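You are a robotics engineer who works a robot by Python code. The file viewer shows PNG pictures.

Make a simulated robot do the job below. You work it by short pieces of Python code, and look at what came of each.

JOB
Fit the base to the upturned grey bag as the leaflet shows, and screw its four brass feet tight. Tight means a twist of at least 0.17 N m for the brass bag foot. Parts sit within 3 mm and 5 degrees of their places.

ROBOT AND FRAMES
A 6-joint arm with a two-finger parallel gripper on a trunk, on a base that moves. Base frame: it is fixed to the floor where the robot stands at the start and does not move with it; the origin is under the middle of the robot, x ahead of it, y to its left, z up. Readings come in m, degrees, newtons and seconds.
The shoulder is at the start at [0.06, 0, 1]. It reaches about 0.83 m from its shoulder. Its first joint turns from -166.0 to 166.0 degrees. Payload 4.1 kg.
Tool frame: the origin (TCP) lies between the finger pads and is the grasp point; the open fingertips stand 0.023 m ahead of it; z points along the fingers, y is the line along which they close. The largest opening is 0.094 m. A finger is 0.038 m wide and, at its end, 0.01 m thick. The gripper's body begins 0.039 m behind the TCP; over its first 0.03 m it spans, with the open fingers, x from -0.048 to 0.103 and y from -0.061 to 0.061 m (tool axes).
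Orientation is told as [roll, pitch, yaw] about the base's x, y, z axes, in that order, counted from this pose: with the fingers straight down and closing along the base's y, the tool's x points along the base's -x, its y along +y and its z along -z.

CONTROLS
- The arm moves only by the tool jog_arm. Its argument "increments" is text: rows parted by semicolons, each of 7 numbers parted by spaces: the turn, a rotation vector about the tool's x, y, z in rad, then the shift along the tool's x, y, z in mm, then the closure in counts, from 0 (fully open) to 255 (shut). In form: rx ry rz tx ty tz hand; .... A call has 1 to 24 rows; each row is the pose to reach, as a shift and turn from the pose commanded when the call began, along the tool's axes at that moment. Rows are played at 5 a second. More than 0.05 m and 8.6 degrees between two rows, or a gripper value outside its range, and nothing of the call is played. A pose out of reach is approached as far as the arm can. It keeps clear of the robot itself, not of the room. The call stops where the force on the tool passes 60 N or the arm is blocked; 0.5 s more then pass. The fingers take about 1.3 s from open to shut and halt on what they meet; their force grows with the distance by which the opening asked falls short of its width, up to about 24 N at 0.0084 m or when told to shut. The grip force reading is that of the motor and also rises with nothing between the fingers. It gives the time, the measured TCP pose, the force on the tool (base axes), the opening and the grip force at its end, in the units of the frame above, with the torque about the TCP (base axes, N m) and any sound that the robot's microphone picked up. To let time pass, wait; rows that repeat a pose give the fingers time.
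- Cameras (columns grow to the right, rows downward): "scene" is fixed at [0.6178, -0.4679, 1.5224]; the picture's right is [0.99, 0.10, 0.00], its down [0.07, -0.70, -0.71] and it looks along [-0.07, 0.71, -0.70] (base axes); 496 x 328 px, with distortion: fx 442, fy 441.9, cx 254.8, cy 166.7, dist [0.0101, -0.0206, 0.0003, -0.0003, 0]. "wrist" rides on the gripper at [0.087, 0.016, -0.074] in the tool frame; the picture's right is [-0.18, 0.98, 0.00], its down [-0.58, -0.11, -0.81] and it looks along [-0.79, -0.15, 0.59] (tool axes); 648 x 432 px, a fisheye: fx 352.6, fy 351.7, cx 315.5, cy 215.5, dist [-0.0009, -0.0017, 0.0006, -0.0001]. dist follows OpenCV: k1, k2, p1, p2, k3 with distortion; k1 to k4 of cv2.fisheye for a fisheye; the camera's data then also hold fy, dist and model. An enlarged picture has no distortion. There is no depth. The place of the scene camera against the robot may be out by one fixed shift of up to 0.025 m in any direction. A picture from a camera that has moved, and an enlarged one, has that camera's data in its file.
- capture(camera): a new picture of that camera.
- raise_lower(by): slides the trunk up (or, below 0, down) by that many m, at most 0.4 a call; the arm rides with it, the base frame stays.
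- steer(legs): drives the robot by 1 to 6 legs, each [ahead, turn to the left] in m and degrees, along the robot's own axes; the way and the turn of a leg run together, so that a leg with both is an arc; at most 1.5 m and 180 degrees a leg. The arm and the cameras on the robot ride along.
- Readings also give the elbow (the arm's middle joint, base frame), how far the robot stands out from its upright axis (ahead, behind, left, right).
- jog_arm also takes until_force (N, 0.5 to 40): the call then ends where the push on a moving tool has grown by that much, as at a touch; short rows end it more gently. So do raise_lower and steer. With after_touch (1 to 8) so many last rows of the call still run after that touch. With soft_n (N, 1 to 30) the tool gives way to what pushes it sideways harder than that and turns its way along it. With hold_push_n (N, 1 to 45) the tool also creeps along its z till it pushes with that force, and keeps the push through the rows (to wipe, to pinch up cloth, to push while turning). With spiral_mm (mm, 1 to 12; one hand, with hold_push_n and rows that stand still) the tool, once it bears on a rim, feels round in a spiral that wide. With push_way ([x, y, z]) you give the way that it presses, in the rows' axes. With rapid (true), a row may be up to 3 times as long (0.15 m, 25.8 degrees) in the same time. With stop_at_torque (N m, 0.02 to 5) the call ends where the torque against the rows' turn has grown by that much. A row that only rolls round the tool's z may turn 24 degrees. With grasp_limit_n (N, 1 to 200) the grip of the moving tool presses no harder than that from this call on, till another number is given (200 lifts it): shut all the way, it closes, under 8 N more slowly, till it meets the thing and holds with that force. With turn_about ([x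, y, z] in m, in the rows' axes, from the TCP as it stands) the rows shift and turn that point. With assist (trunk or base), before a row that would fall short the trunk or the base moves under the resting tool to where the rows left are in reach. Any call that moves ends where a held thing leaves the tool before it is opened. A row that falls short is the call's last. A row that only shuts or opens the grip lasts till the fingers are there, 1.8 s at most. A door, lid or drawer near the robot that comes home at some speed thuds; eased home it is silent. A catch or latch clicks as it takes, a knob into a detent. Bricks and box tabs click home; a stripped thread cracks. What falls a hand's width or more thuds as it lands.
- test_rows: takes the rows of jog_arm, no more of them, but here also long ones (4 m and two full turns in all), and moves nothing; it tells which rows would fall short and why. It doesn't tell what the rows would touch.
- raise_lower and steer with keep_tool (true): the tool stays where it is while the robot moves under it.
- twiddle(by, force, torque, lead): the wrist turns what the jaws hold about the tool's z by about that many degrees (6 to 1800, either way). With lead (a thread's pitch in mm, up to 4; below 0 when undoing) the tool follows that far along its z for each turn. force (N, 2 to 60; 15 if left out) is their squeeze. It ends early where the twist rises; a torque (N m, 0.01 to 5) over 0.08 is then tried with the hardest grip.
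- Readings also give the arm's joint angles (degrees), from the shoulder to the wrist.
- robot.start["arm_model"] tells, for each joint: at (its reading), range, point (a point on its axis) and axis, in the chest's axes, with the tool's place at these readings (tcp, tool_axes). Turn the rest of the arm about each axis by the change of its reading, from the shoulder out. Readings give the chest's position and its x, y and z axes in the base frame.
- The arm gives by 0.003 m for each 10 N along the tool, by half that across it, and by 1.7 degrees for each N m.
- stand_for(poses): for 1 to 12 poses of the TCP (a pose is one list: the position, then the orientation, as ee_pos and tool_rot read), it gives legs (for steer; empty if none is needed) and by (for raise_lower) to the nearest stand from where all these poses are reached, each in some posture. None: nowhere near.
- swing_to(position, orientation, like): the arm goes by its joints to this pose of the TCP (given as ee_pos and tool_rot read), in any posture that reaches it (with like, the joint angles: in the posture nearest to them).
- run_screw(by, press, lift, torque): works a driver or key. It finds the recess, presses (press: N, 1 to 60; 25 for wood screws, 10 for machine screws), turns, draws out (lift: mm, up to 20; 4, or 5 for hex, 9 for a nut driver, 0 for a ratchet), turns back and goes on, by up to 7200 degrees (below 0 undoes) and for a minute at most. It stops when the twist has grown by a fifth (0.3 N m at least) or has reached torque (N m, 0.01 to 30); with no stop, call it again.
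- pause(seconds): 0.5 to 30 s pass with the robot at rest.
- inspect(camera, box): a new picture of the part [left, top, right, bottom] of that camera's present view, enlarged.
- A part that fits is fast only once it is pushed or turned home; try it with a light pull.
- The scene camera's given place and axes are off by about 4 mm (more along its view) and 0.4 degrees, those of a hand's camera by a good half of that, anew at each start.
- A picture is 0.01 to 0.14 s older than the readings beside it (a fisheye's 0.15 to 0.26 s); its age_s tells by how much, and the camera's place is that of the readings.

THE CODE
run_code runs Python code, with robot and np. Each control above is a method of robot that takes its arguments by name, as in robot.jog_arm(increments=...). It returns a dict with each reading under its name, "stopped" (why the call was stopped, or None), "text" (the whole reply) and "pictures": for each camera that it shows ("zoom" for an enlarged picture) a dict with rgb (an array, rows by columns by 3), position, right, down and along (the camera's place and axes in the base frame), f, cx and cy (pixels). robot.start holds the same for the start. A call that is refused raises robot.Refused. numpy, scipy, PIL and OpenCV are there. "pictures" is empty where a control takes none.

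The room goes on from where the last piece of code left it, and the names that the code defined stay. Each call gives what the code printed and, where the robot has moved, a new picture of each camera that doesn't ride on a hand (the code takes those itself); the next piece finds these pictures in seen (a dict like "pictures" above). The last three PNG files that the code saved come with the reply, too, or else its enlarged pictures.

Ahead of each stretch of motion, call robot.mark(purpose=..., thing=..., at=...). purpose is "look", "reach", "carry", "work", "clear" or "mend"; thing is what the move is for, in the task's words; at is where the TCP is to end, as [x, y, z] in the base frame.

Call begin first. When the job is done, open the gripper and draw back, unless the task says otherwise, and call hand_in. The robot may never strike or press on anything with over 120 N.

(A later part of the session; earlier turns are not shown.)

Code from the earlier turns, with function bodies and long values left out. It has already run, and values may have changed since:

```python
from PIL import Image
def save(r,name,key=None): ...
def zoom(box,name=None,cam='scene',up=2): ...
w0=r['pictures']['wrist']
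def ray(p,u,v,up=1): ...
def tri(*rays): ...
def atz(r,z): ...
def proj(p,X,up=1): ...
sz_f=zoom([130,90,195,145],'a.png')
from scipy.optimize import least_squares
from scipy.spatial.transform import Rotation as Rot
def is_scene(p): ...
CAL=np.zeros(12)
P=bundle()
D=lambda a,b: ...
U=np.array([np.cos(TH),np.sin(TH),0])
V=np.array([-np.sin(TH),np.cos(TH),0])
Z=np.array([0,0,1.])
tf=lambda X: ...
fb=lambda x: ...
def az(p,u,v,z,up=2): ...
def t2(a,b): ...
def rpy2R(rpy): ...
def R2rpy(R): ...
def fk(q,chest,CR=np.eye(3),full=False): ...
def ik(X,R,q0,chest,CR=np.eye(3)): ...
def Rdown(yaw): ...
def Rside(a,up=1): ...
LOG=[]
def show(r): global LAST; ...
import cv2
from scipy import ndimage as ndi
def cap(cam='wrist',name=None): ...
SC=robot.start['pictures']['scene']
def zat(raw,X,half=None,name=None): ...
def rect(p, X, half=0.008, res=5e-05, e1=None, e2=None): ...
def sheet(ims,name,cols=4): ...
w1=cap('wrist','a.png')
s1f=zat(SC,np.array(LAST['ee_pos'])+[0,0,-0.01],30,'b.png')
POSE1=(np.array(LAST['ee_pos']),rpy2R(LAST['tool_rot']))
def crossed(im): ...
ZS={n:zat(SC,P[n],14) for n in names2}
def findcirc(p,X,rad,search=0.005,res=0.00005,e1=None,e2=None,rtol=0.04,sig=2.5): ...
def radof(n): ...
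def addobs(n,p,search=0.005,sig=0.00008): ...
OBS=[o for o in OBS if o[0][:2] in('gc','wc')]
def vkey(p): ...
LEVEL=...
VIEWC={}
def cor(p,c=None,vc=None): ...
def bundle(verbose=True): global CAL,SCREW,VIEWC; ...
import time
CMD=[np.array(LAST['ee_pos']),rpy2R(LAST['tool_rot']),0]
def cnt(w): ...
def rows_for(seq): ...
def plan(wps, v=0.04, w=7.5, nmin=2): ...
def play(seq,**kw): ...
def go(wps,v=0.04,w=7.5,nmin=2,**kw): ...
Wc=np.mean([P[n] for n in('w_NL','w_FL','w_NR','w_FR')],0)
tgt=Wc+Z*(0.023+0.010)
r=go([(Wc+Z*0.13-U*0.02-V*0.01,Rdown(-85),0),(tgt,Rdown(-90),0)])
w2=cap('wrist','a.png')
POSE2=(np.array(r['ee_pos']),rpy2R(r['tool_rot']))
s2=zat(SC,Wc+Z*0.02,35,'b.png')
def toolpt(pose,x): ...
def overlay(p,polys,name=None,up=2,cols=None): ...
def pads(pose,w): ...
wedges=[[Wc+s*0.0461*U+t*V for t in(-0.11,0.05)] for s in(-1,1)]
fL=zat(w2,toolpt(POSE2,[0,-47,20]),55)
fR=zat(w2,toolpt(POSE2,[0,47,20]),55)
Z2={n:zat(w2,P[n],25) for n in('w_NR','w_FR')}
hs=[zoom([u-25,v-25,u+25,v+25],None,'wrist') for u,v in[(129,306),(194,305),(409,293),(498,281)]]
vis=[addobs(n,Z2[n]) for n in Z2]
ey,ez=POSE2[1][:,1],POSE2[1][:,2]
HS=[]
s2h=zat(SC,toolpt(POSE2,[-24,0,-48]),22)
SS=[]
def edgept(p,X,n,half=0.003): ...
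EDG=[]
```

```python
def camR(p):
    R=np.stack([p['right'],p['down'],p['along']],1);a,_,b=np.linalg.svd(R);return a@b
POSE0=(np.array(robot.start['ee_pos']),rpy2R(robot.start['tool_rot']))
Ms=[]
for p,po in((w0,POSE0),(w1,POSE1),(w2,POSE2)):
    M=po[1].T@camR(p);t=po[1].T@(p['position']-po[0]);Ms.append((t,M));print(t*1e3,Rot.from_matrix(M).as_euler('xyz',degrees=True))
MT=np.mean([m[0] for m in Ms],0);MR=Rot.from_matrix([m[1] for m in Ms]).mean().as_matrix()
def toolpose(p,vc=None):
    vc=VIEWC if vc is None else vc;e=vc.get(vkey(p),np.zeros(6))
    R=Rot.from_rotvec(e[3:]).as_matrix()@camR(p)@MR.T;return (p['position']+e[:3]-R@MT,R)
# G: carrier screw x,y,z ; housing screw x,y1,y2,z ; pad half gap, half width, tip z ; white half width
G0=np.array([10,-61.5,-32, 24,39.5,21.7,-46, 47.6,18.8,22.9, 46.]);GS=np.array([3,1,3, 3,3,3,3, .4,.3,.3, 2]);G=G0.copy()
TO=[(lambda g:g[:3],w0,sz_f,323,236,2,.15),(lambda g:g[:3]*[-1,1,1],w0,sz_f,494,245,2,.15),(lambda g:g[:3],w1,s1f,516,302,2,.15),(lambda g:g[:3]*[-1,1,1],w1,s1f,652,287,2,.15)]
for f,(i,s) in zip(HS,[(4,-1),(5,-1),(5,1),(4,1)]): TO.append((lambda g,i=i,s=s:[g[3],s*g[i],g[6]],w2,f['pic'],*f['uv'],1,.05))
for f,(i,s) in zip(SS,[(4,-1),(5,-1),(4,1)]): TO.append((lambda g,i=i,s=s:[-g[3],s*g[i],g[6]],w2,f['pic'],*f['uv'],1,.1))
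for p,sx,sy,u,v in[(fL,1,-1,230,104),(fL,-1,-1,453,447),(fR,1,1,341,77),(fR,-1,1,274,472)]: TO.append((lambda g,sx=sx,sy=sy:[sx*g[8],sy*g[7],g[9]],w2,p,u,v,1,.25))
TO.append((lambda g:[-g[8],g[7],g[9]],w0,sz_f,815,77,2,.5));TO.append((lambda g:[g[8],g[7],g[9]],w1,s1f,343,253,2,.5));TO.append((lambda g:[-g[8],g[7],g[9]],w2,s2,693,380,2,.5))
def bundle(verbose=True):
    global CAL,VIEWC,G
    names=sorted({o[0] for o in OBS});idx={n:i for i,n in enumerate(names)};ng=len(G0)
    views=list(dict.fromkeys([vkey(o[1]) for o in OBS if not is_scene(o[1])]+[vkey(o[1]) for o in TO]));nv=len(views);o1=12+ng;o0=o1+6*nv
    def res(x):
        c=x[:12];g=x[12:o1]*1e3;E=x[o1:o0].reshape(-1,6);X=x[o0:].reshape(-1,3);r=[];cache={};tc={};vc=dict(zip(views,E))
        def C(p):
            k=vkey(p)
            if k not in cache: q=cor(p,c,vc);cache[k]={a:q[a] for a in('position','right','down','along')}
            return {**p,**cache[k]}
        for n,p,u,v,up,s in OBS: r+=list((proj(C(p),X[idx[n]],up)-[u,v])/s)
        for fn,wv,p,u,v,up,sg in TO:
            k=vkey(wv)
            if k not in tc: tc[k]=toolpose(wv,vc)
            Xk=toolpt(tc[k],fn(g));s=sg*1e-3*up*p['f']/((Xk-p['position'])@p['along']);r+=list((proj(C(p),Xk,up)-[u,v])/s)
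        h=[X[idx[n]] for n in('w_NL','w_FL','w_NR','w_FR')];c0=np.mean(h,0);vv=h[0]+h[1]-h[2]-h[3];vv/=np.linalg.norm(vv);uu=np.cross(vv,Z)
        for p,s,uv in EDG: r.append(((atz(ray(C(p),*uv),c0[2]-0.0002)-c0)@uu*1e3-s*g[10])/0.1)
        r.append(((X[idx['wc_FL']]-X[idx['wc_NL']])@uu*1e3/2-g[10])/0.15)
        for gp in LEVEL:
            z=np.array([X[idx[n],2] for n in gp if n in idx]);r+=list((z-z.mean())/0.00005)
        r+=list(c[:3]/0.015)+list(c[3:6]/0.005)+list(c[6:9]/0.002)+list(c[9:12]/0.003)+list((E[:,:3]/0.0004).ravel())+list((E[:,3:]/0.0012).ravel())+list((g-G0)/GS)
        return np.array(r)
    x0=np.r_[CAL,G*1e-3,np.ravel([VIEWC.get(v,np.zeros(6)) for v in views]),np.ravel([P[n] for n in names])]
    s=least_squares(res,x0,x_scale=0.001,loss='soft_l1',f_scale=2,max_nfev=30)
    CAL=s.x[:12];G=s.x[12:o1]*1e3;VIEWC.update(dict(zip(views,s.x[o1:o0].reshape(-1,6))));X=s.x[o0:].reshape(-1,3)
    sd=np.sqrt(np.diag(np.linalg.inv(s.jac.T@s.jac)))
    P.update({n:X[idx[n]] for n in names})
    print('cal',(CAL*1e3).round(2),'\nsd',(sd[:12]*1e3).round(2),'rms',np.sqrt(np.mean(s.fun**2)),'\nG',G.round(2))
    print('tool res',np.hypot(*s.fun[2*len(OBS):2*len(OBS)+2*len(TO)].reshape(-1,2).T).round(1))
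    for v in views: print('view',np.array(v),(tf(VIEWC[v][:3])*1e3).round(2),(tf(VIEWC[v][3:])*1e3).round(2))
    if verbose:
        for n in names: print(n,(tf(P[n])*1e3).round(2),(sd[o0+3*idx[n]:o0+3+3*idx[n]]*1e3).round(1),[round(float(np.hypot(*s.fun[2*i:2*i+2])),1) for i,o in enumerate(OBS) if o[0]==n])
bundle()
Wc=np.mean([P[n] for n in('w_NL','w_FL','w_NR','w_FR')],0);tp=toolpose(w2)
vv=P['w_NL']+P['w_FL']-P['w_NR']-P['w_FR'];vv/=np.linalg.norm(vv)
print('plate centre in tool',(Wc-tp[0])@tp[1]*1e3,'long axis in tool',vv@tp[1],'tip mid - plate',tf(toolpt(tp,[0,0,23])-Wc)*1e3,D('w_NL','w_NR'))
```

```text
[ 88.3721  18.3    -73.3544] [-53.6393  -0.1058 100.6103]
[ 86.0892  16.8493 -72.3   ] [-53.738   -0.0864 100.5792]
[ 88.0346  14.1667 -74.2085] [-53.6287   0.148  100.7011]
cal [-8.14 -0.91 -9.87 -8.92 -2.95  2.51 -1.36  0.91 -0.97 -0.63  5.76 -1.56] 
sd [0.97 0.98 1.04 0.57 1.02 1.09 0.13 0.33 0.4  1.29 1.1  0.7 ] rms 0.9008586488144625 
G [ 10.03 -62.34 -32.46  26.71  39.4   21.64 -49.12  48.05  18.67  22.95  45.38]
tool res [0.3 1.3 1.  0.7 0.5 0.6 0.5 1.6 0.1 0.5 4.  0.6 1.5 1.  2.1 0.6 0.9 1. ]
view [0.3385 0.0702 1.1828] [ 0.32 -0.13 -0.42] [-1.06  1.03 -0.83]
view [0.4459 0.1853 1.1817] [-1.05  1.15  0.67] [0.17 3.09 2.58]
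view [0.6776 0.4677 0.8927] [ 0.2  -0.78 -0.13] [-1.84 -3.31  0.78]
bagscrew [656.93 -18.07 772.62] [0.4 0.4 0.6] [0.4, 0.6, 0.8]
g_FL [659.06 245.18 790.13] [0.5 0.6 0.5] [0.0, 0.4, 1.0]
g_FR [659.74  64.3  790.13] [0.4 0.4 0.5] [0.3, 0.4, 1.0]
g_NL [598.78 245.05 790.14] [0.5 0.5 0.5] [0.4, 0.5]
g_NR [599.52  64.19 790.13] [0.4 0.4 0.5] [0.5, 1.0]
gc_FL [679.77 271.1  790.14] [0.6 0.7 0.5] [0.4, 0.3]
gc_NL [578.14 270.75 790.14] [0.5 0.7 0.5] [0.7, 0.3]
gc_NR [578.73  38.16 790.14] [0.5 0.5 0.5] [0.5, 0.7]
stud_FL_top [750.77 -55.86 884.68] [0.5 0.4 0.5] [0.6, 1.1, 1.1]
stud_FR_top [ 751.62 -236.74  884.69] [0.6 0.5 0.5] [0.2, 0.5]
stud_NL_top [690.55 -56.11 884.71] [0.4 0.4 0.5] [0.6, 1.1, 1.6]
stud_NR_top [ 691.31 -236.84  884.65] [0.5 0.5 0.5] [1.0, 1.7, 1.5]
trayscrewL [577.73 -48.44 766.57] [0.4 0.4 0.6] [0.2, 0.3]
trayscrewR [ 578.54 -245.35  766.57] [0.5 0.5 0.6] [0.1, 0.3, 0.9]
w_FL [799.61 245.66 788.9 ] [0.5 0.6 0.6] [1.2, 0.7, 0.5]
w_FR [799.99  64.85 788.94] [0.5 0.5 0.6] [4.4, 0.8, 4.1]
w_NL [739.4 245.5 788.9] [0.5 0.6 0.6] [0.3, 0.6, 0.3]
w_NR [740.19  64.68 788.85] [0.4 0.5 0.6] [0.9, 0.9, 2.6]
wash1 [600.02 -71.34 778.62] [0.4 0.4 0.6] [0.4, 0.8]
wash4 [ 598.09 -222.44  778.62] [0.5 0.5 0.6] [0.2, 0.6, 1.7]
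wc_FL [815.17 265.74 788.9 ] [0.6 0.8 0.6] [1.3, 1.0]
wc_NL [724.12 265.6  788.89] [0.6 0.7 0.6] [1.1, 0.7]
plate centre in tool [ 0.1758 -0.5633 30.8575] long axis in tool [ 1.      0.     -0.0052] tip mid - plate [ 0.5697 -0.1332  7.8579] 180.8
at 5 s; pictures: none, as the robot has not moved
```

```python
READ={vkey(w0):POSE0,vkey(w1):POSE1,vkey(w2):POSE2};VPIC={vkey(w):w for w in(w0,w1,w2)}
for rr,w in zip([robot.start]+LOG,(w0,w1,w2)):
    X,R=fk(rr['joint angles'],np.array(rr['chest position']),np.array(rr['chest axes']).T)
    print('fk-read',(tf(X-rr['ee_pos'])*1e3).round(1),'cam-read',(tf(toolpose(w,{})[0]-rr['ee_pos'])*1e3).round(1),rr['chest position'])
import inspect as _i
def bundle(verbose=True):
    global CAL,VIEWC,G
    names=sorted({o[0] for o in OBS});idx={n:i for i,n in enumerate(names)};ng=len(G0)
    views=list(dict.fromkeys([vkey(o[1]) for o in OBS if not is_scene(o[1])]+[vkey(o[1]) for o in TO]));nv=len(views);o1=12+ng;o0=o1+6*nv
    def res(x):
        c=x[:12];g=x[12:o1]*1e3;E=x[o1:o0].reshape(-1,6);X=x[o0:].reshape(-1,3);r=[];cache={};vc=dict(zip(views,E))
        tc={k:toolpose(VPIC[k],vc) for k in views}
        def C(p):
            k=vkey(p)
            if k not in cache: q=cor(p,c,vc);cache[k]={a:q[a] for a in('position','right','down','along')}
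            return {**p,**cache[k]}
        for n,p,u,v,up,s in OBS: r+=list((proj(C(p),X[idx[n]],up)-[u,v])/s)
        for fn,wv,p,u,v,up,sg in TO:
            Xk=toolpt(tc[vkey(wv)],fn(g));s=sg*1e-3*up*p['f']/((Xk-p['position'])@p['along']);r+=list((proj(C(p),Xk,up)-[u,v])/s)
        h=[X[idx[n]] for n in('w_NL','w_FL','w_NR','w_FR')];c0=np.mean(h,0);vv=h[0]+h[1]-h[2]-h[3];vv/=np.linalg.norm(vv);uu=np.cross(vv,Z)
        for p,s,uv in EDG: r.append(((atz(ray(C(p),*uv),c0[2]-0.0006)-c0)@uu*1e3-s*g[10])/0.15)
        r.append(((X[idx['wc_FL']]-X[idx['wc_NL']])@uu*1e3/2-g[10])/0.3)
        for gp in LEVEL:
            z=np.array([X[idx[n],2] for n in gp if n in idx]);r+=list((z-z.mean())/0.00005)
        for k in views: r+=list((tc[k][0]-READ[k][0])/0.0007)+list(Rot.from_matrix(tc[k][1]@READ[k][1].T).as_rotvec()/0.002)
        r+=list(c[:3]/0.015)+list(c[3:6]/0.005)+list(c[6:9]/0.002)+list(c[9:12]/0.003)+list((E[:,:3]/0.001).ravel())+list((E[:,3:]/0.002).ravel())+list((g-G0)/GS)
        return np.array(r)
    x0=np.r_[CAL,G*1e-3,np.ravel([VIEWC.get(v,np.zeros(6)) for v in views]),np.ravel([P[n] for n in names])]
    s=least_squares(res,x0,x_scale=0.001,loss='soft_l1',f_scale=2,max_nfev=30)
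    CAL=s.x[:12];G=s.x[12:o1]*1e3;VIEWC.update(dict(zip(views,s.x[o1:o0].reshape(-1,6))));X=s.x[o0:].reshape(-1,3)
    sd=np.sqrt(np.diag(np.linalg.inv(s.jac.T@s.jac)))
    P.update({n:X[idx[n]] for n in names})
    print('cal',(CAL*1e3).round(2),'\nsd',(sd[:12]*1e3).round(2),'rms',np.sqrt(np.mean(s.fun**2)),'\nG',G.round(2))
    print('tool res',np.hypot(*s.fun[2*len(OBS):2*len(OBS)+2*len(TO)].reshape(-1,2).T).round(1))
    for v in views:
        tp=toolpose(VPIC[v]);print('view',np.array(v),(tf(VIEWC[v][:3])*1e3).round(2),(tf(VIEWC[v][3:])*1e3).round(2),'true-read',(tf(tp[0]-READ[v][0])*1e3).round(2),(tf(Rot.from_matrix(tp[1]@READ[v][1].T).as_rotvec())*1e3).round(2))
    if verbose:
        for n in names: print(n,(tf(P[n])*1e3).round(2),(sd[o0+3*idx[n]:o0+3+3*idx[n]]*1e3).round(1),[round(float(np.hypot(*s.fun[2*i:2*i+2])),1) for i,o in enumerate(OBS) if o[0]==n])
bundle()
Wc=np.mean([P[n] for n in('w_NL','w_FL','w_NR','w_FR')],0);tp=toolpose(w2)
vv=P['w_NL']+P['w_FL']-P['w_NR']-P['w_FR'];vv/=np.linalg.norm(vv)
print('plate centre in tool',(Wc-tp[0])@tp[1]*1e3,'long axis in tool',vv@tp[1],'tip mid - plate',tf(toolpt(tp,[0,0,23])-Wc)*1e3,D('w_NL','w_NR'))
```

```text
fk-read [ 1.3  0.1 -0.8] cam-read [-0.4  2.   0. ] [0.0012, -0.0004, 0.9995]
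fk-read [ 0.8 -1.  -0.1] cam-read [ 1.5  0.4 -0.9] [0.1406, 0.0204, 1.0007]
fk-read [ 0.1 -0.6  1.3] cam-read [-2.2  0.6  0.9] [0.1404, 0.0202, 1.0008]
cal [-8.17 -3.5  -8.4  -8.94 -1.91  2.34 -1.32  0.85 -1.18 -1.4   5.56 -1.35] 
sd [1.02 1.25 1.16 0.58 1.11 1.18 0.13 0.34 0.43 1.33 1.17 0.72] rms 0.834637845705452 
G [ 10.05 -62.77 -32.66  26.66  39.55  21.72 -49.15  48.12  18.7   22.96  45.61]
tool res [0.4 1.5 1.2 0.8 0.4 0.5 0.5 1.5 0.1 0.6 3.8 0.6 1.6 1.1 2.1 0.5 1.  0.8]
view [0.3385 0.0702 1.1828] [ 0.22 -1.09 -0.13] [-0.8   1.21 -1.11] true-read [-0.27  0.74 -0.18] [-1.96  2.41 -0.76]
view [0.4459 0.1853 1.1817] [-0.84  0.51  1.  ] [-0.02  3.02  2.19] true-read [ 0.47  1.06 -0.15] [-1.48  2.08  3.09]
view [0.6776 0.4677 0.8927] [ 1.45 -1.21 -0.71] [-2.57 -3.01  0.85] true-read [-0.41 -0.85  0.34] [-2.4  -5.94 -0.38]
bagscrew [657.75 -19.05 772.02] [0.5 0.5 0.7] [0.3, 0.5, 0.8]
g_FL [660.02 244.92 789.56] [0.5 0.6 0.6] [0.0, 0.4, 1.0]
g_FR [660.61  63.55 789.56] [0.5 0.5 0.6] [0.3, 0.4, 0.9]
g_NL [599.56 244.79 789.57] [0.5 0.6 0.6] [0.3, 0.5]
g_NR [600.2   63.45 789.56] [0.4 0.5 0.6] [0.6, 1.0]
gc_FL [680.81 270.9  789.57] [0.6 0.8 0.6] [0.4, 0.3]
gc_NL [578.88 270.56 789.57] [0.6 0.7 0.6] [0.6, 0.3]
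gc_NR [579.34  37.36 789.57] [0.5 0.6 0.6] [0.5, 0.7]
stud_FL_top [751.75 -56.98 884.46] [0.5 0.5 0.6] [0.7, 1.1, 0.9]
stud_FR_top [ 752.51 -238.35  884.47] [0.7 0.6 0.6] [0.2, 0.6]
stud_NL_top [691.33 -57.2  884.48] [0.5 0.5 0.6] [0.4, 0.9, 1.5]
stud_NR_top [ 692.   -238.44  884.42] [0.6 0.6 0.6] [1.0, 1.6, 1.4]
trayscrewL [578.3  -49.48 765.93] [0.5 0.5 0.7] [0.2, 0.2]
trayscrewR [ 579.   -246.93  765.92] [0.6 0.6 0.7] [0.1, 0.2, 0.7]
w_FL [800.97 245.32 788.42] [0.6 0.7 0.7] [1.4, 0.7, 0.7]
w_FR [801.27  64.03 788.46] [0.6 0.5 0.7] [4.3, 0.8, 4.1]
w_NL [740.57 245.17 788.42] [0.6 0.7 0.7] [0.3, 0.6, 0.2]
w_NR [741.29  63.88 788.36] [0.5 0.5 0.7] [1.0, 0.8, 2.9]
wash1 [600.64 -72.45 778.02] [0.5 0.5 0.7] [0.4, 0.7]
wash4 [ 598.61 -223.96  778.02] [0.6 0.6 0.7] [0.2, 0.6, 1.5]
wc_FL [816.9  265.57 788.42] [0.7 0.9 0.7] [0.8, 0.6]
wc_NL [725.02 265.22 788.41] [0.7 0.8 0.7] [0.6, 0.4]
plate centre in tool [ 0.1089 -0.5695 30.824 ] long axis in tool [ 1.      0.0005 -0.006 ] tip mid - plate [ 0.5779 -0.0607  7.8239] 181.3
at 5 s; pictures: none, as the robot has not moved
```

```python
r=go([(CMD[0]-U*0.0005-Z*0.004,None,0),(CMD[0]-U*0.0005-Z*0.013,None,0)],v=0.004,until_force=3)
w3=cap('wrist','a.png');s3=zat(SC,Wc+Z*0.01,25,'b.png')
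```

```text
t 6.4 stop stopped in row 4: the force on the tool changed by as much as was asked; the commanded pose now lies on the row's line, as far along as the tool got | uvz [772.4 154.7 814. ] rot [-0.4, -0.2, -72.4] F [-0.5  0.1  0.8] M [0.02 0.04 0.01] w 0.0938 gf 0.3 q [-18.0, 60.2, 0.0, 59.1, 0.0, 61.1, 107.1]
clock: 6.4
ee_pos: [0.6909, 0.3784, 0.814]
tool_rot: [-0.4, -0.2, -72.4]
ft_force: [-0.5, 0.0, 0.8]
wrist_torque: [0.01, 0.05, 0.01]
gripper_width: 0.0938
grasp_force: 0.3
joint angles: [-18.0, 60.2, 0.0, 59.1, 0.0, 61.1, 107.1]
elbow: [0.4343, 0.1999, 1.1254]
joints allow a turn about the tool's z of: [60.0, -280.0]
trunk travel left (down, up): [-0.43, 0.16]
robot x, y, heading: [0.1418, 0.0184, 16.8]
stands out: [0.692, 0.255, 0.301, 0.268]
chest position: [0.1404, 0.0203, 1.0007]
chest axes: [[0.9577, 0.2878, 0.0], [-0.2878, 0.9577, -0.0001], [0.0, 0.0001, 1.0]]
stopped in row 4: the force on the tool changed by as much as was asked; the commanded pose now lies on the row's line, as far along as the tool got
at 6 s; pictures: scene, a.png, b.png
```

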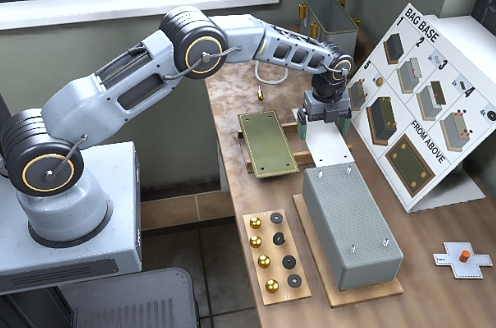

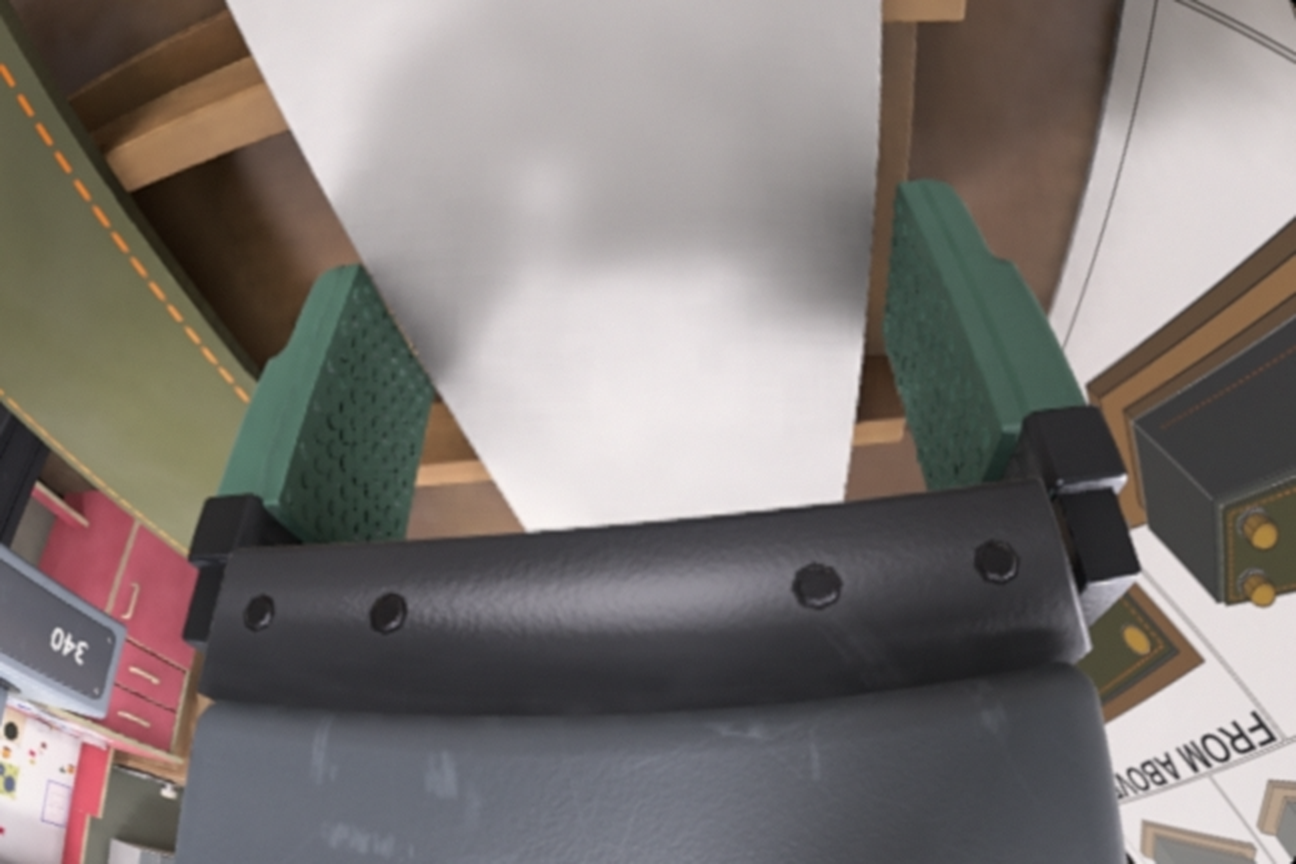

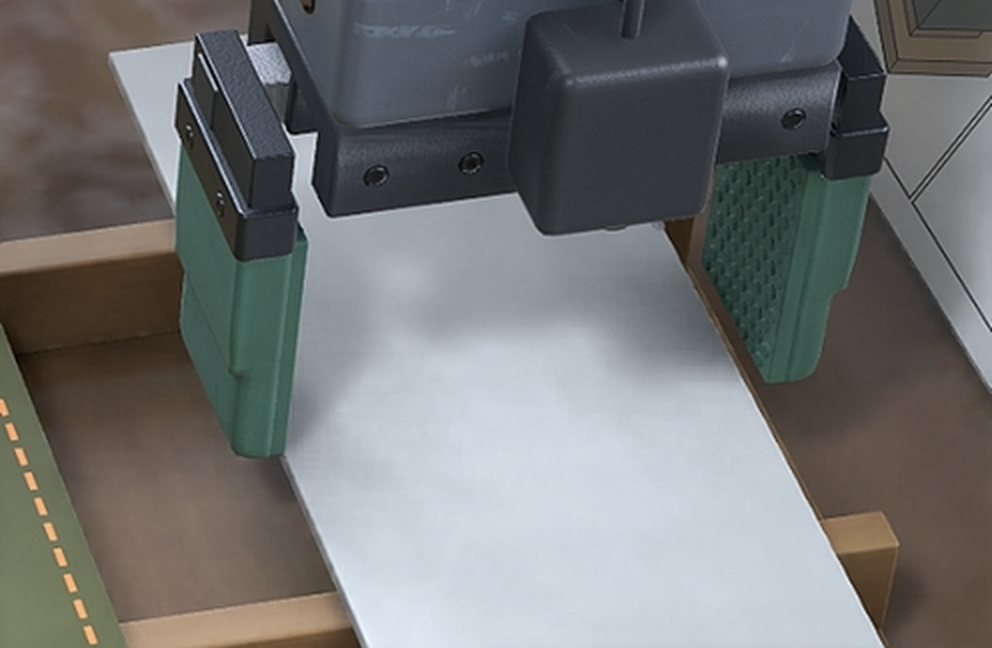

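```python
def newview(name=None):
    w=cap('wrist',name);READ[vkey(w)]=(np.array(LAST['ee_pos']),rpy2R(LAST['tool_rot']));VPIC[vkey(w)]=w;return w
w3=newview();tp3=toolpose(w3)
fL3=zat(w3,toolpt(tp3,[0,-47,20]),55);fR3=zat(w3,toolpt(tp3,[0,47,20]),55)
sheet([overlay(f,pads(tp3,93.8),up=1) for f in(fL3,fR3)]+[fL3['rgb'],fR3['rgb']],'a.png',2)
def white_in_tool(w,z0):
    tp=toolpose(w);rs=[]
    for s in(-1,1):
        for x in(45,-40):
            X=toolpt(tp,[x,s*45.6-1,z0]);f=zat(w,X,30)
            for dx in(-3,0,3):
                dt,uv=edgept(f,X+tp[1][:,0]*dx*1e-3,tp[1][:,1],0.003);o,d=ray(cor(f),*uv);rs.append((s,(o-tp[0])@tp[1]*1e3,d@tp[1]))
    def f(p): 
        out=[]
        for s,o,d in rs:
            X=o+d*(p[1]+0.6-o[2])/d[2];X=o+d*(p[1]+0.6+p[3]*X[0]-o[2])/d[2];out.append(X[1]-p[0]-p[2]*X[0]-s*G[10])
        return out
    s=least_squares(f,[0,z0,0,0]);print('y,z,yaw,pitch',s.x,'res',s.fun.round(2));return s.x
white_in_tool(w3,25.5)
for i,s in[(4,-1),(5,-1),(4,1)]:
    X2=toolpt(toolpose(w2),[-G[3],s*G[i],G[6]]);f=findcirc(s3,X2-Z*0.005,0.0024,0.003,0.00005,U,-Z,0.05);print(tf(f['X']-X2)*1e3)
for n in('w_NR','w_FR'):
    f=findcirc(zat(SC,P[n],14),P[n],0.004,0.003);f0=findcirc(ZS[n],P[n],0.004,0.003);print(n,tf(f['X']-f0['X'])*1e3)
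```

```text
y,z,yaw,pitch [-1.3657 21.0949  0.0008 -0.0028] res [ 0.01  0.01 -0.01 -0.   -0.    0.    0.   -0.   -0.   -0.   -0.01  0.01]
[ 0.15 -0.   -5.15]
[ 0.15 -0.   -5.1 ]
[-0.15  0.   -5.25]
w_NR [-0.4 -0.   0. ]
w_FR [-0.4  0.   0. ]
at 6 s; pictures: a.png
```

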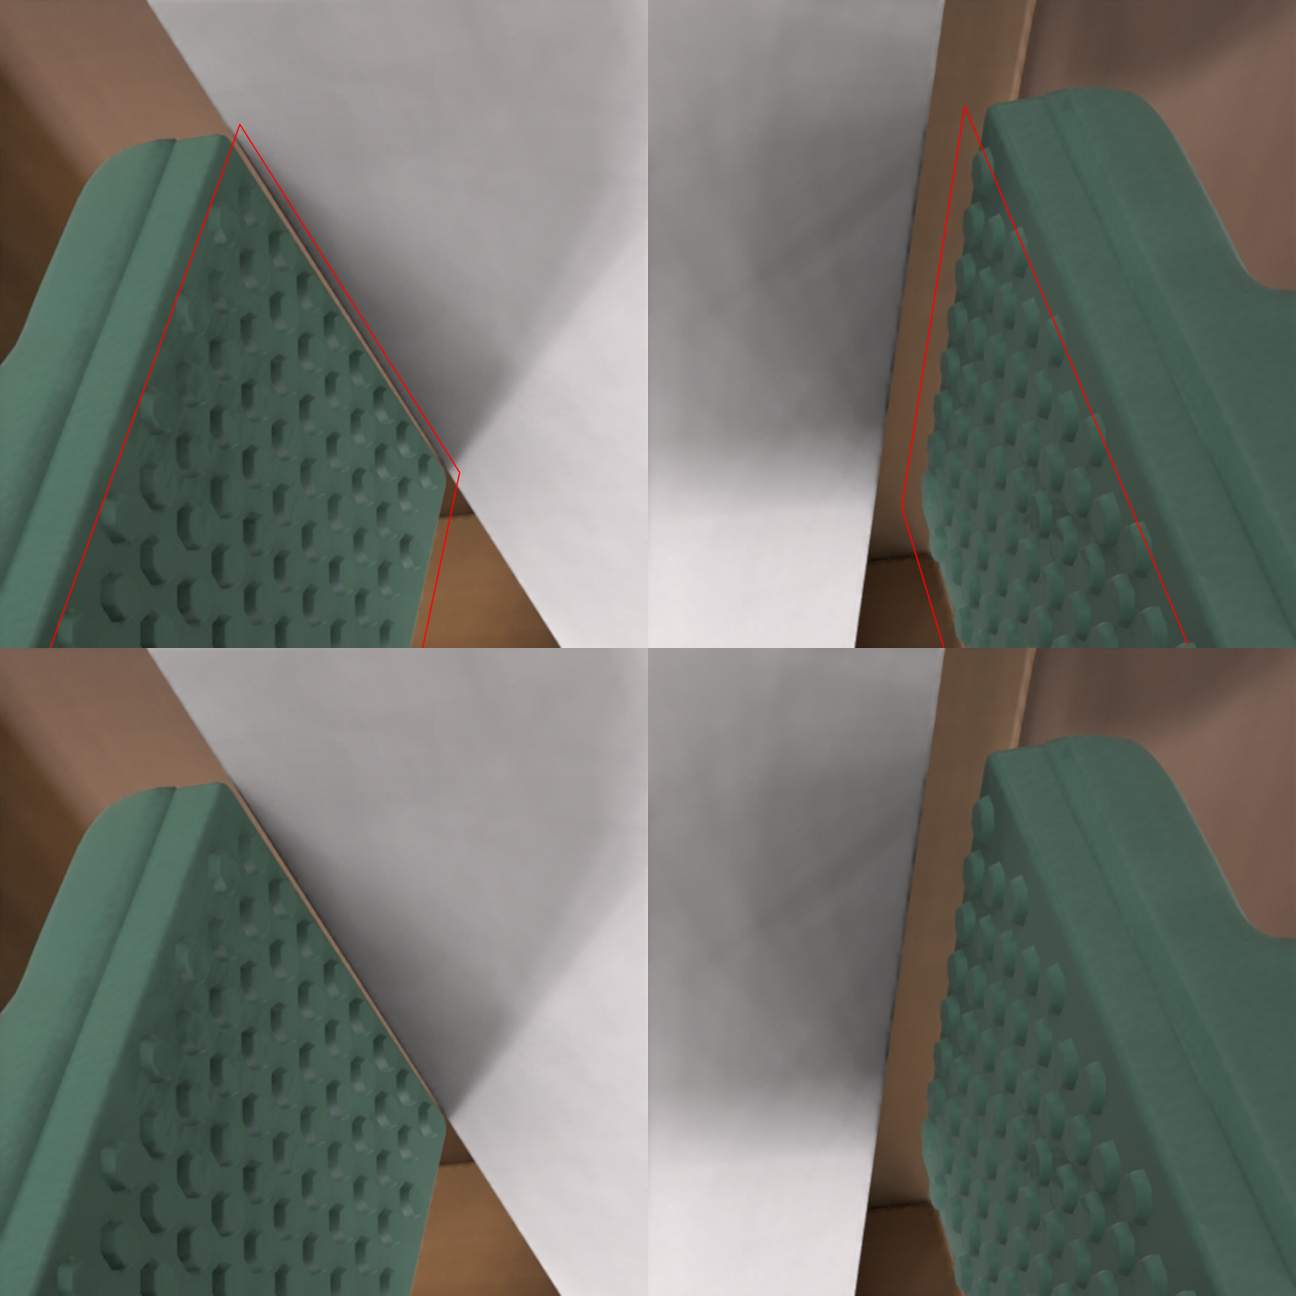

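```python
print(w3['age_s'],fL3['age_s'],s3['age_s'])
time.sleep(0.4)
r=robot.capture(camera='wrist');print(r['text'])
w3b=newview('a.png');white_in_tool(w3b,24)
s3b=zat(SC,Wc+Z*0.01,25,'b.png')
for i,s in[(4,-1),(5,-1),(4,1)]:
    X2=toolpt(toolpose(w2),[-G[3],s*G[i],G[6]]);f=findcirc(s3b,X2-Z*0.006,0.0024,0.005,0.00005,U,-Z,0.05);print(tf(f['X']-X2)*1e3)
print(tf(toolpose(w3b,{})[0]),tf(toolpose(w2,{})[0]))
```

```text
0.246 0.246 0.028
taken
y,z,yaw,pitch [-1.3643 21.0686  0.0007 -0.0024] res [-0.   -0.    0.   -0.    0.    0.   -0.01  0.01  0.    0.    0.   -0.  ]
[ 0.1   0.   -5.15]
[ 0.15 -0.   -5.1 ]
[-0.15  0.   -5.25]
[0.7708 0.1551 0.8147] [0.7699 0.1561 0.8198]
at 6 s; pictures: a.png, b.png
```

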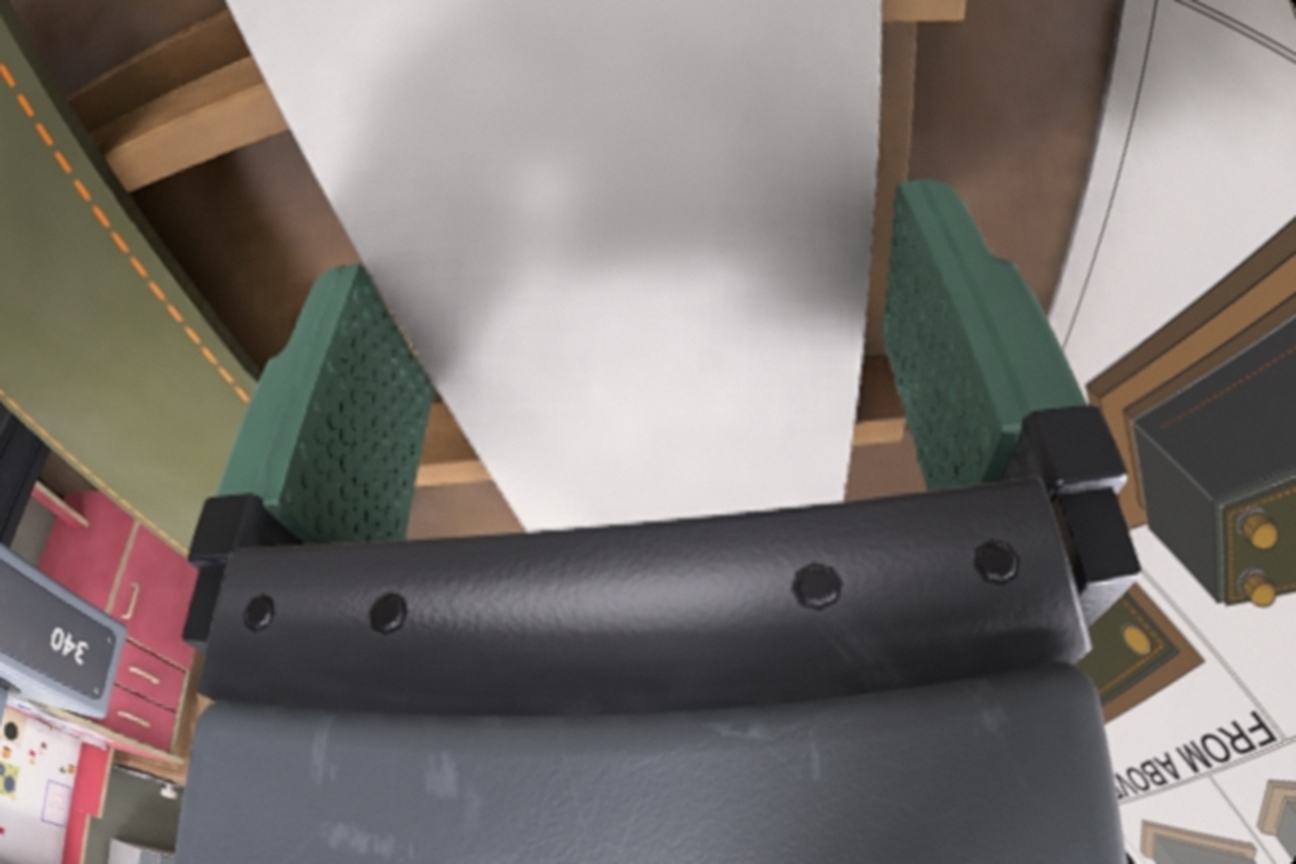

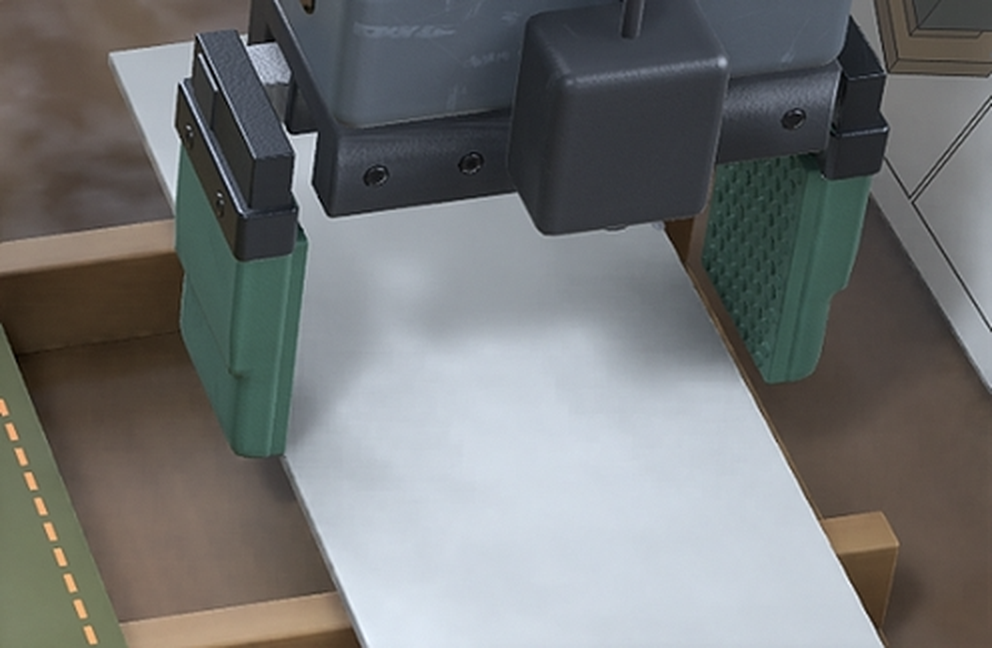

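```python
r=robot.pause(seconds=0.5);show(r)
w3c=newview('a.png');white_in_tool(w3c,24)
s3c=zat(SC,Wc+Z*0.01,25)
for i,s in[(4,-1),(5,-1),(4,1)]:
    X2=toolpt(toolpose(w2),[-G[3],s*G[i],G[6]]);f=findcirc(s3c,X2-Z*0.006,0.0024,0.005,0.00005,U,-Z,0.05);print(tf(f['X']-X2)*1e3)
print(tf(toolpose(w3c,{})[0]))
```

```text
t 6.9 stop None | uvz [772.4 154.7 814. ] rot [-0.3, -0.2, -72.4] F [-0.1 -0.7  0. ] M [ 0.03 -0.01  0.  ] w 0.0938 gf 0.1 q [-18.0, 60.1, 0.0, 59.1, 0.0, 61.0, 107.1]
y,z,yaw,pitch [-1.4038 21.1563  0.0007 -0.0028] res [ 0.01 -0.01 -0.   -0.   -0.    0.   -0.   -0.01  0.01  0.    0.   -0.  ]
[ 0.1   0.   -5.15]
[ 0.1   0.   -5.05]
[-0.2 -0.  -5.3]
[0.7708 0.1551 0.8148]
at 7 s; pictures: scene, a.png
```

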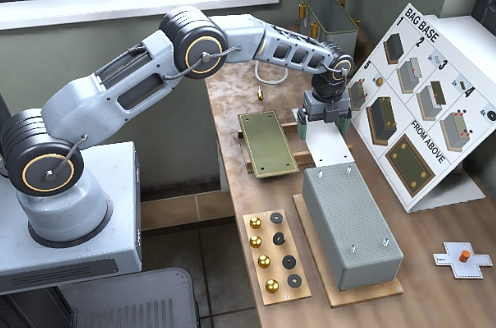

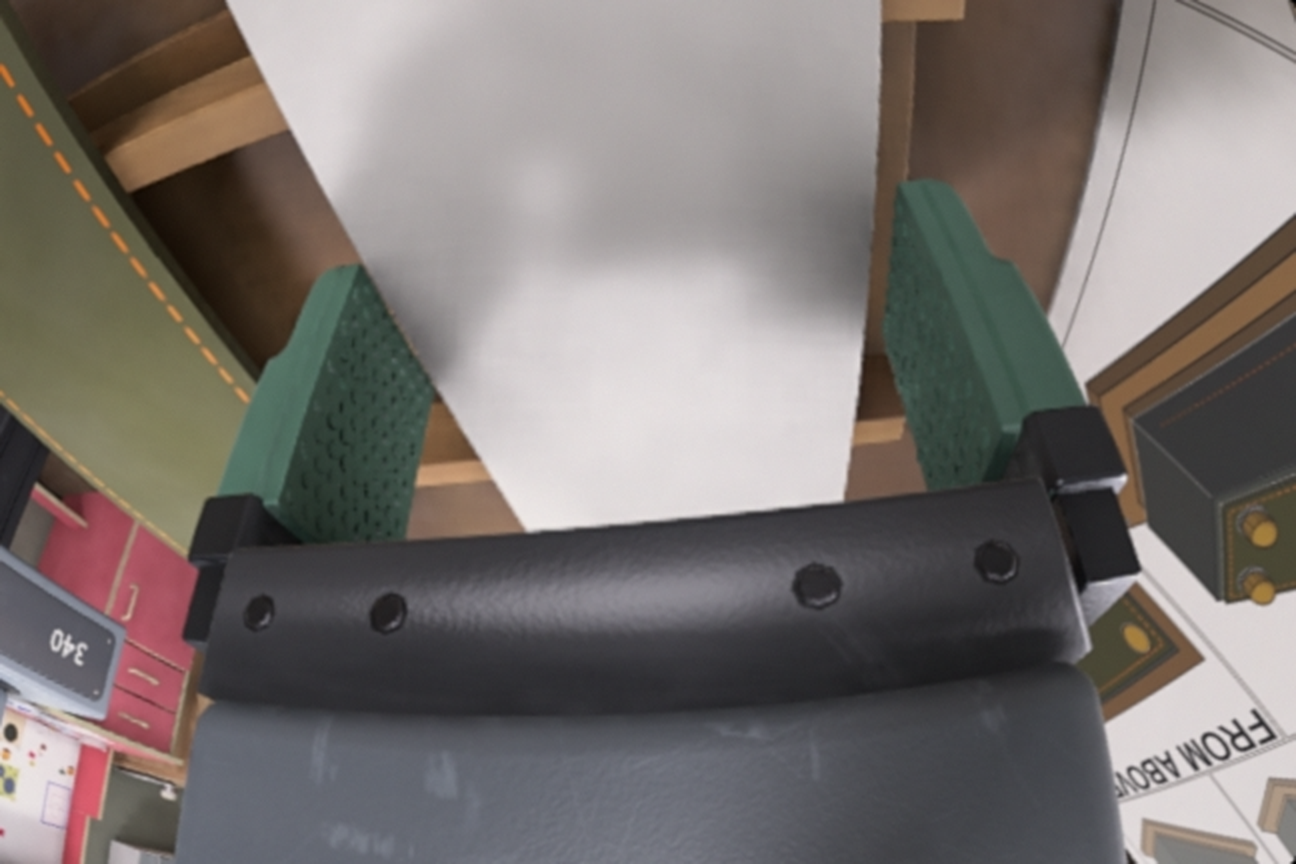

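```python
k2=vkey(w2);k1=vkey(w1)
OBS=[o for o in OBS if vkey(o[1]) not in(k2,k1)]
# single-view points are kept on the plate's level by the level rule
tp=toolpose(w3c);EDG=[]
for s in(-1,1):
    for x in(45,-40):
        X=toolpt(tp,[x,s*45.6-1.4,21.7]);f=zat(w3c,X,30);dt,uv=edgept(f,X,tp[1][:,1],0.002);EDG.append((f,s,uv))
for i,s in[(4,-1),(5,-1),(4,1)]:
    X2=toolpt(toolpose(w2),[-G[3],s*G[i],G[6]]);f=findcirc(s3c,X2-Z*0.005,0.0024,0.003,0.00005,U,-Z,0.05)
    TO.append((lambda g,i=i,s=s:[-g[3],s*g[i],g[6]],w3c,s3c,*f['uv'],1,.1))
GS[7]=1
bundle()
print(D('w_NL','w_NR'),D('g_NL','g_NR'),D('g_NL','g_FL'));white_in_tool(w3c,23)
a=zat(SC,toolpt(tp,[-19,-47,20]),12);b=zat(SC,toolpt(tp,[-19,47,20]),12)
tp=toolpose(w3c)
sheet([overlay(a,pads(tp,93.8)),overlay(b,pads(tp,93.8))],'a.png',1)
# plate width against hole spacing from the scene camera
Wc=np.mean([P[n] for n in('w_NL','w_FL','w_NR','w_FR')],0)
e=zat(SC,Wc-V*0.08,18)
Image.fromarray(rect(e,Wc-V*0.08,0.055,0.0001)).save('b.png')
for s in(-1,1): print([round(s*46+edgept(e,Wc-V*t+s*0.046*U,U,0.002)[0]*1e3,2) for t in(0.07,0.08,0.09)])
```

```text
cal [-11.58   0.92 -11.47  -9.24   1.41   3.86  -0.9    0.55   0.42  -1.43   1.67  -0.23] 
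sd [1.07 1.33 1.27 0.76 1.13 1.04 0.12 0.34 0.48 1.42 1.12 0.74] rms 0.41989798956456703 
G [  9.96 -61.9  -32.67  25.99  39.33  21.58 -48.15  47.64  18.56  22.92  45.76]
tool res [0.2 0.5 0.2 0.2 0.3 0.3 0.  0.2 0.1 0.4 0.4 0.5 0.8 0.5 1.7 0.4 0.7 1.  0.3 0.9 0.6]
view [0.3385 0.0702 1.1828] [ 0.29 -1.46  0.07] [ 0.65 -1.35 -0.15] true-read [0.03 0.56 0.17] [-0.51 -0.15  0.2 ]
view [0.4459 0.1853 1.1817] [-1.15 -0.37  0.48] [ 0.93  0.64 -0.34] true-read [ 0.29  0.03 -0.48] [-0.53 -0.3   0.55]
view [0.6776 0.4677 0.8927] [ 1.84 -0.59 -0.64] [0.01 1.26 0.5 ] true-read [-0.37 -0.03  0.26] [ 0.17 -1.66 -0.73]
view [0.6786 0.4671 0.8877] [ 0.91  0.01 -0.48] [ 0.5   0.84 -0.08] true-read [-0.74  0.5   0.33] [-0.19 -0.51  0.44]
bagscrew [656.85 -20.45 775.53] [0.4 0.5 0.7] [0.2, 0.3]
g_FL [659.87 240.97 792.9 ] [0.5 0.7 0.7] [0.4, 1.0]
g_FR [659.89  61.37 792.9 ] [0.4 0.5 0.7] [0.2, 0.3]
g_NL [599.96 240.98 792.91] [0.5 0.6 0.7] [0.2, 0.2]
g_NR [600.02  61.38 792.91] [0.4 0.5 0.7] [0.4, 0.8]
gc_FL [680.59 266.7  792.91] [0.6 0.8 0.7] [0.4, 0.3]
gc_NL [579.5  266.52 792.91] [0.6 0.8 0.7] [0.5, 0.3]
gc_NR [579.25  35.57 792.91] [0.5 0.6 0.7] [0.5, 0.7]
stud_FL_top [749.75 -58.3  887.13] [0.5 0.5 0.6] [0.1, 0.2]
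stud_FR_top [ 749.87 -238.02  887.14] [0.6 0.6 0.6] [0.3, 0.5]
stud_NL_top [689.8  -58.33 887.13] [0.4 0.5 0.6] [0.3, 0.5]
stud_NR_top [ 689.85 -238.03  887.14] [0.6 0.6 0.6] [0.3, 0.5]
trayscrewL [577.97 -50.44 769.52] [0.4 0.5 0.7] [0.2, 0.3]
trayscrewR [ 578.02 -246.01  769.51] [0.5 0.7 0.7] [0.1, 0.3]
w_FL [799.73 241.12 791.81] [0.5 0.7 0.7] [0.4, 0.5]
w_FR [799.73  61.53 791.8 ] [0.5 0.6 0.7] [0.1]
w_NL [739.74 241.05 791.8 ] [0.5 0.7 0.7] [0.4, 0.4]
w_NR [739.78  61.45 791.8 ] [0.4 0.5 0.7] [0.1]
wash1 [600.02 -73.23 781.5 ] [0.4 0.5 0.7] [0.4, 0.7]
wash4 [ 597.48 -223.31  781.49] [0.5 0.6 0.7] [0.4, 0.8]
wc_FL [815.81 261.25 791.8 ] [0.6 0.9 0.7] [0.6, 0.5]
wc_NL [724.18 260.86 791.8 ] [0.6 0.8 0.7] [0.3, 0.1]
179.6 179.6 59.9
y,z,yaw,pitch [-1.7285 22.6274  0.0045 -0.0031] res [-0.01  0.01  0.   -0.   -0.01  0.01  0.01 -0.01  0.   -0.01  0.    0.01]
[np.float64(-46.17), np.float64(-46.23), np.float64(-46.15)]
[np.float64(45.35), np.float64(45.43), np.float64(45.33)]
at 7 s; pictures: a.png, b.png
```

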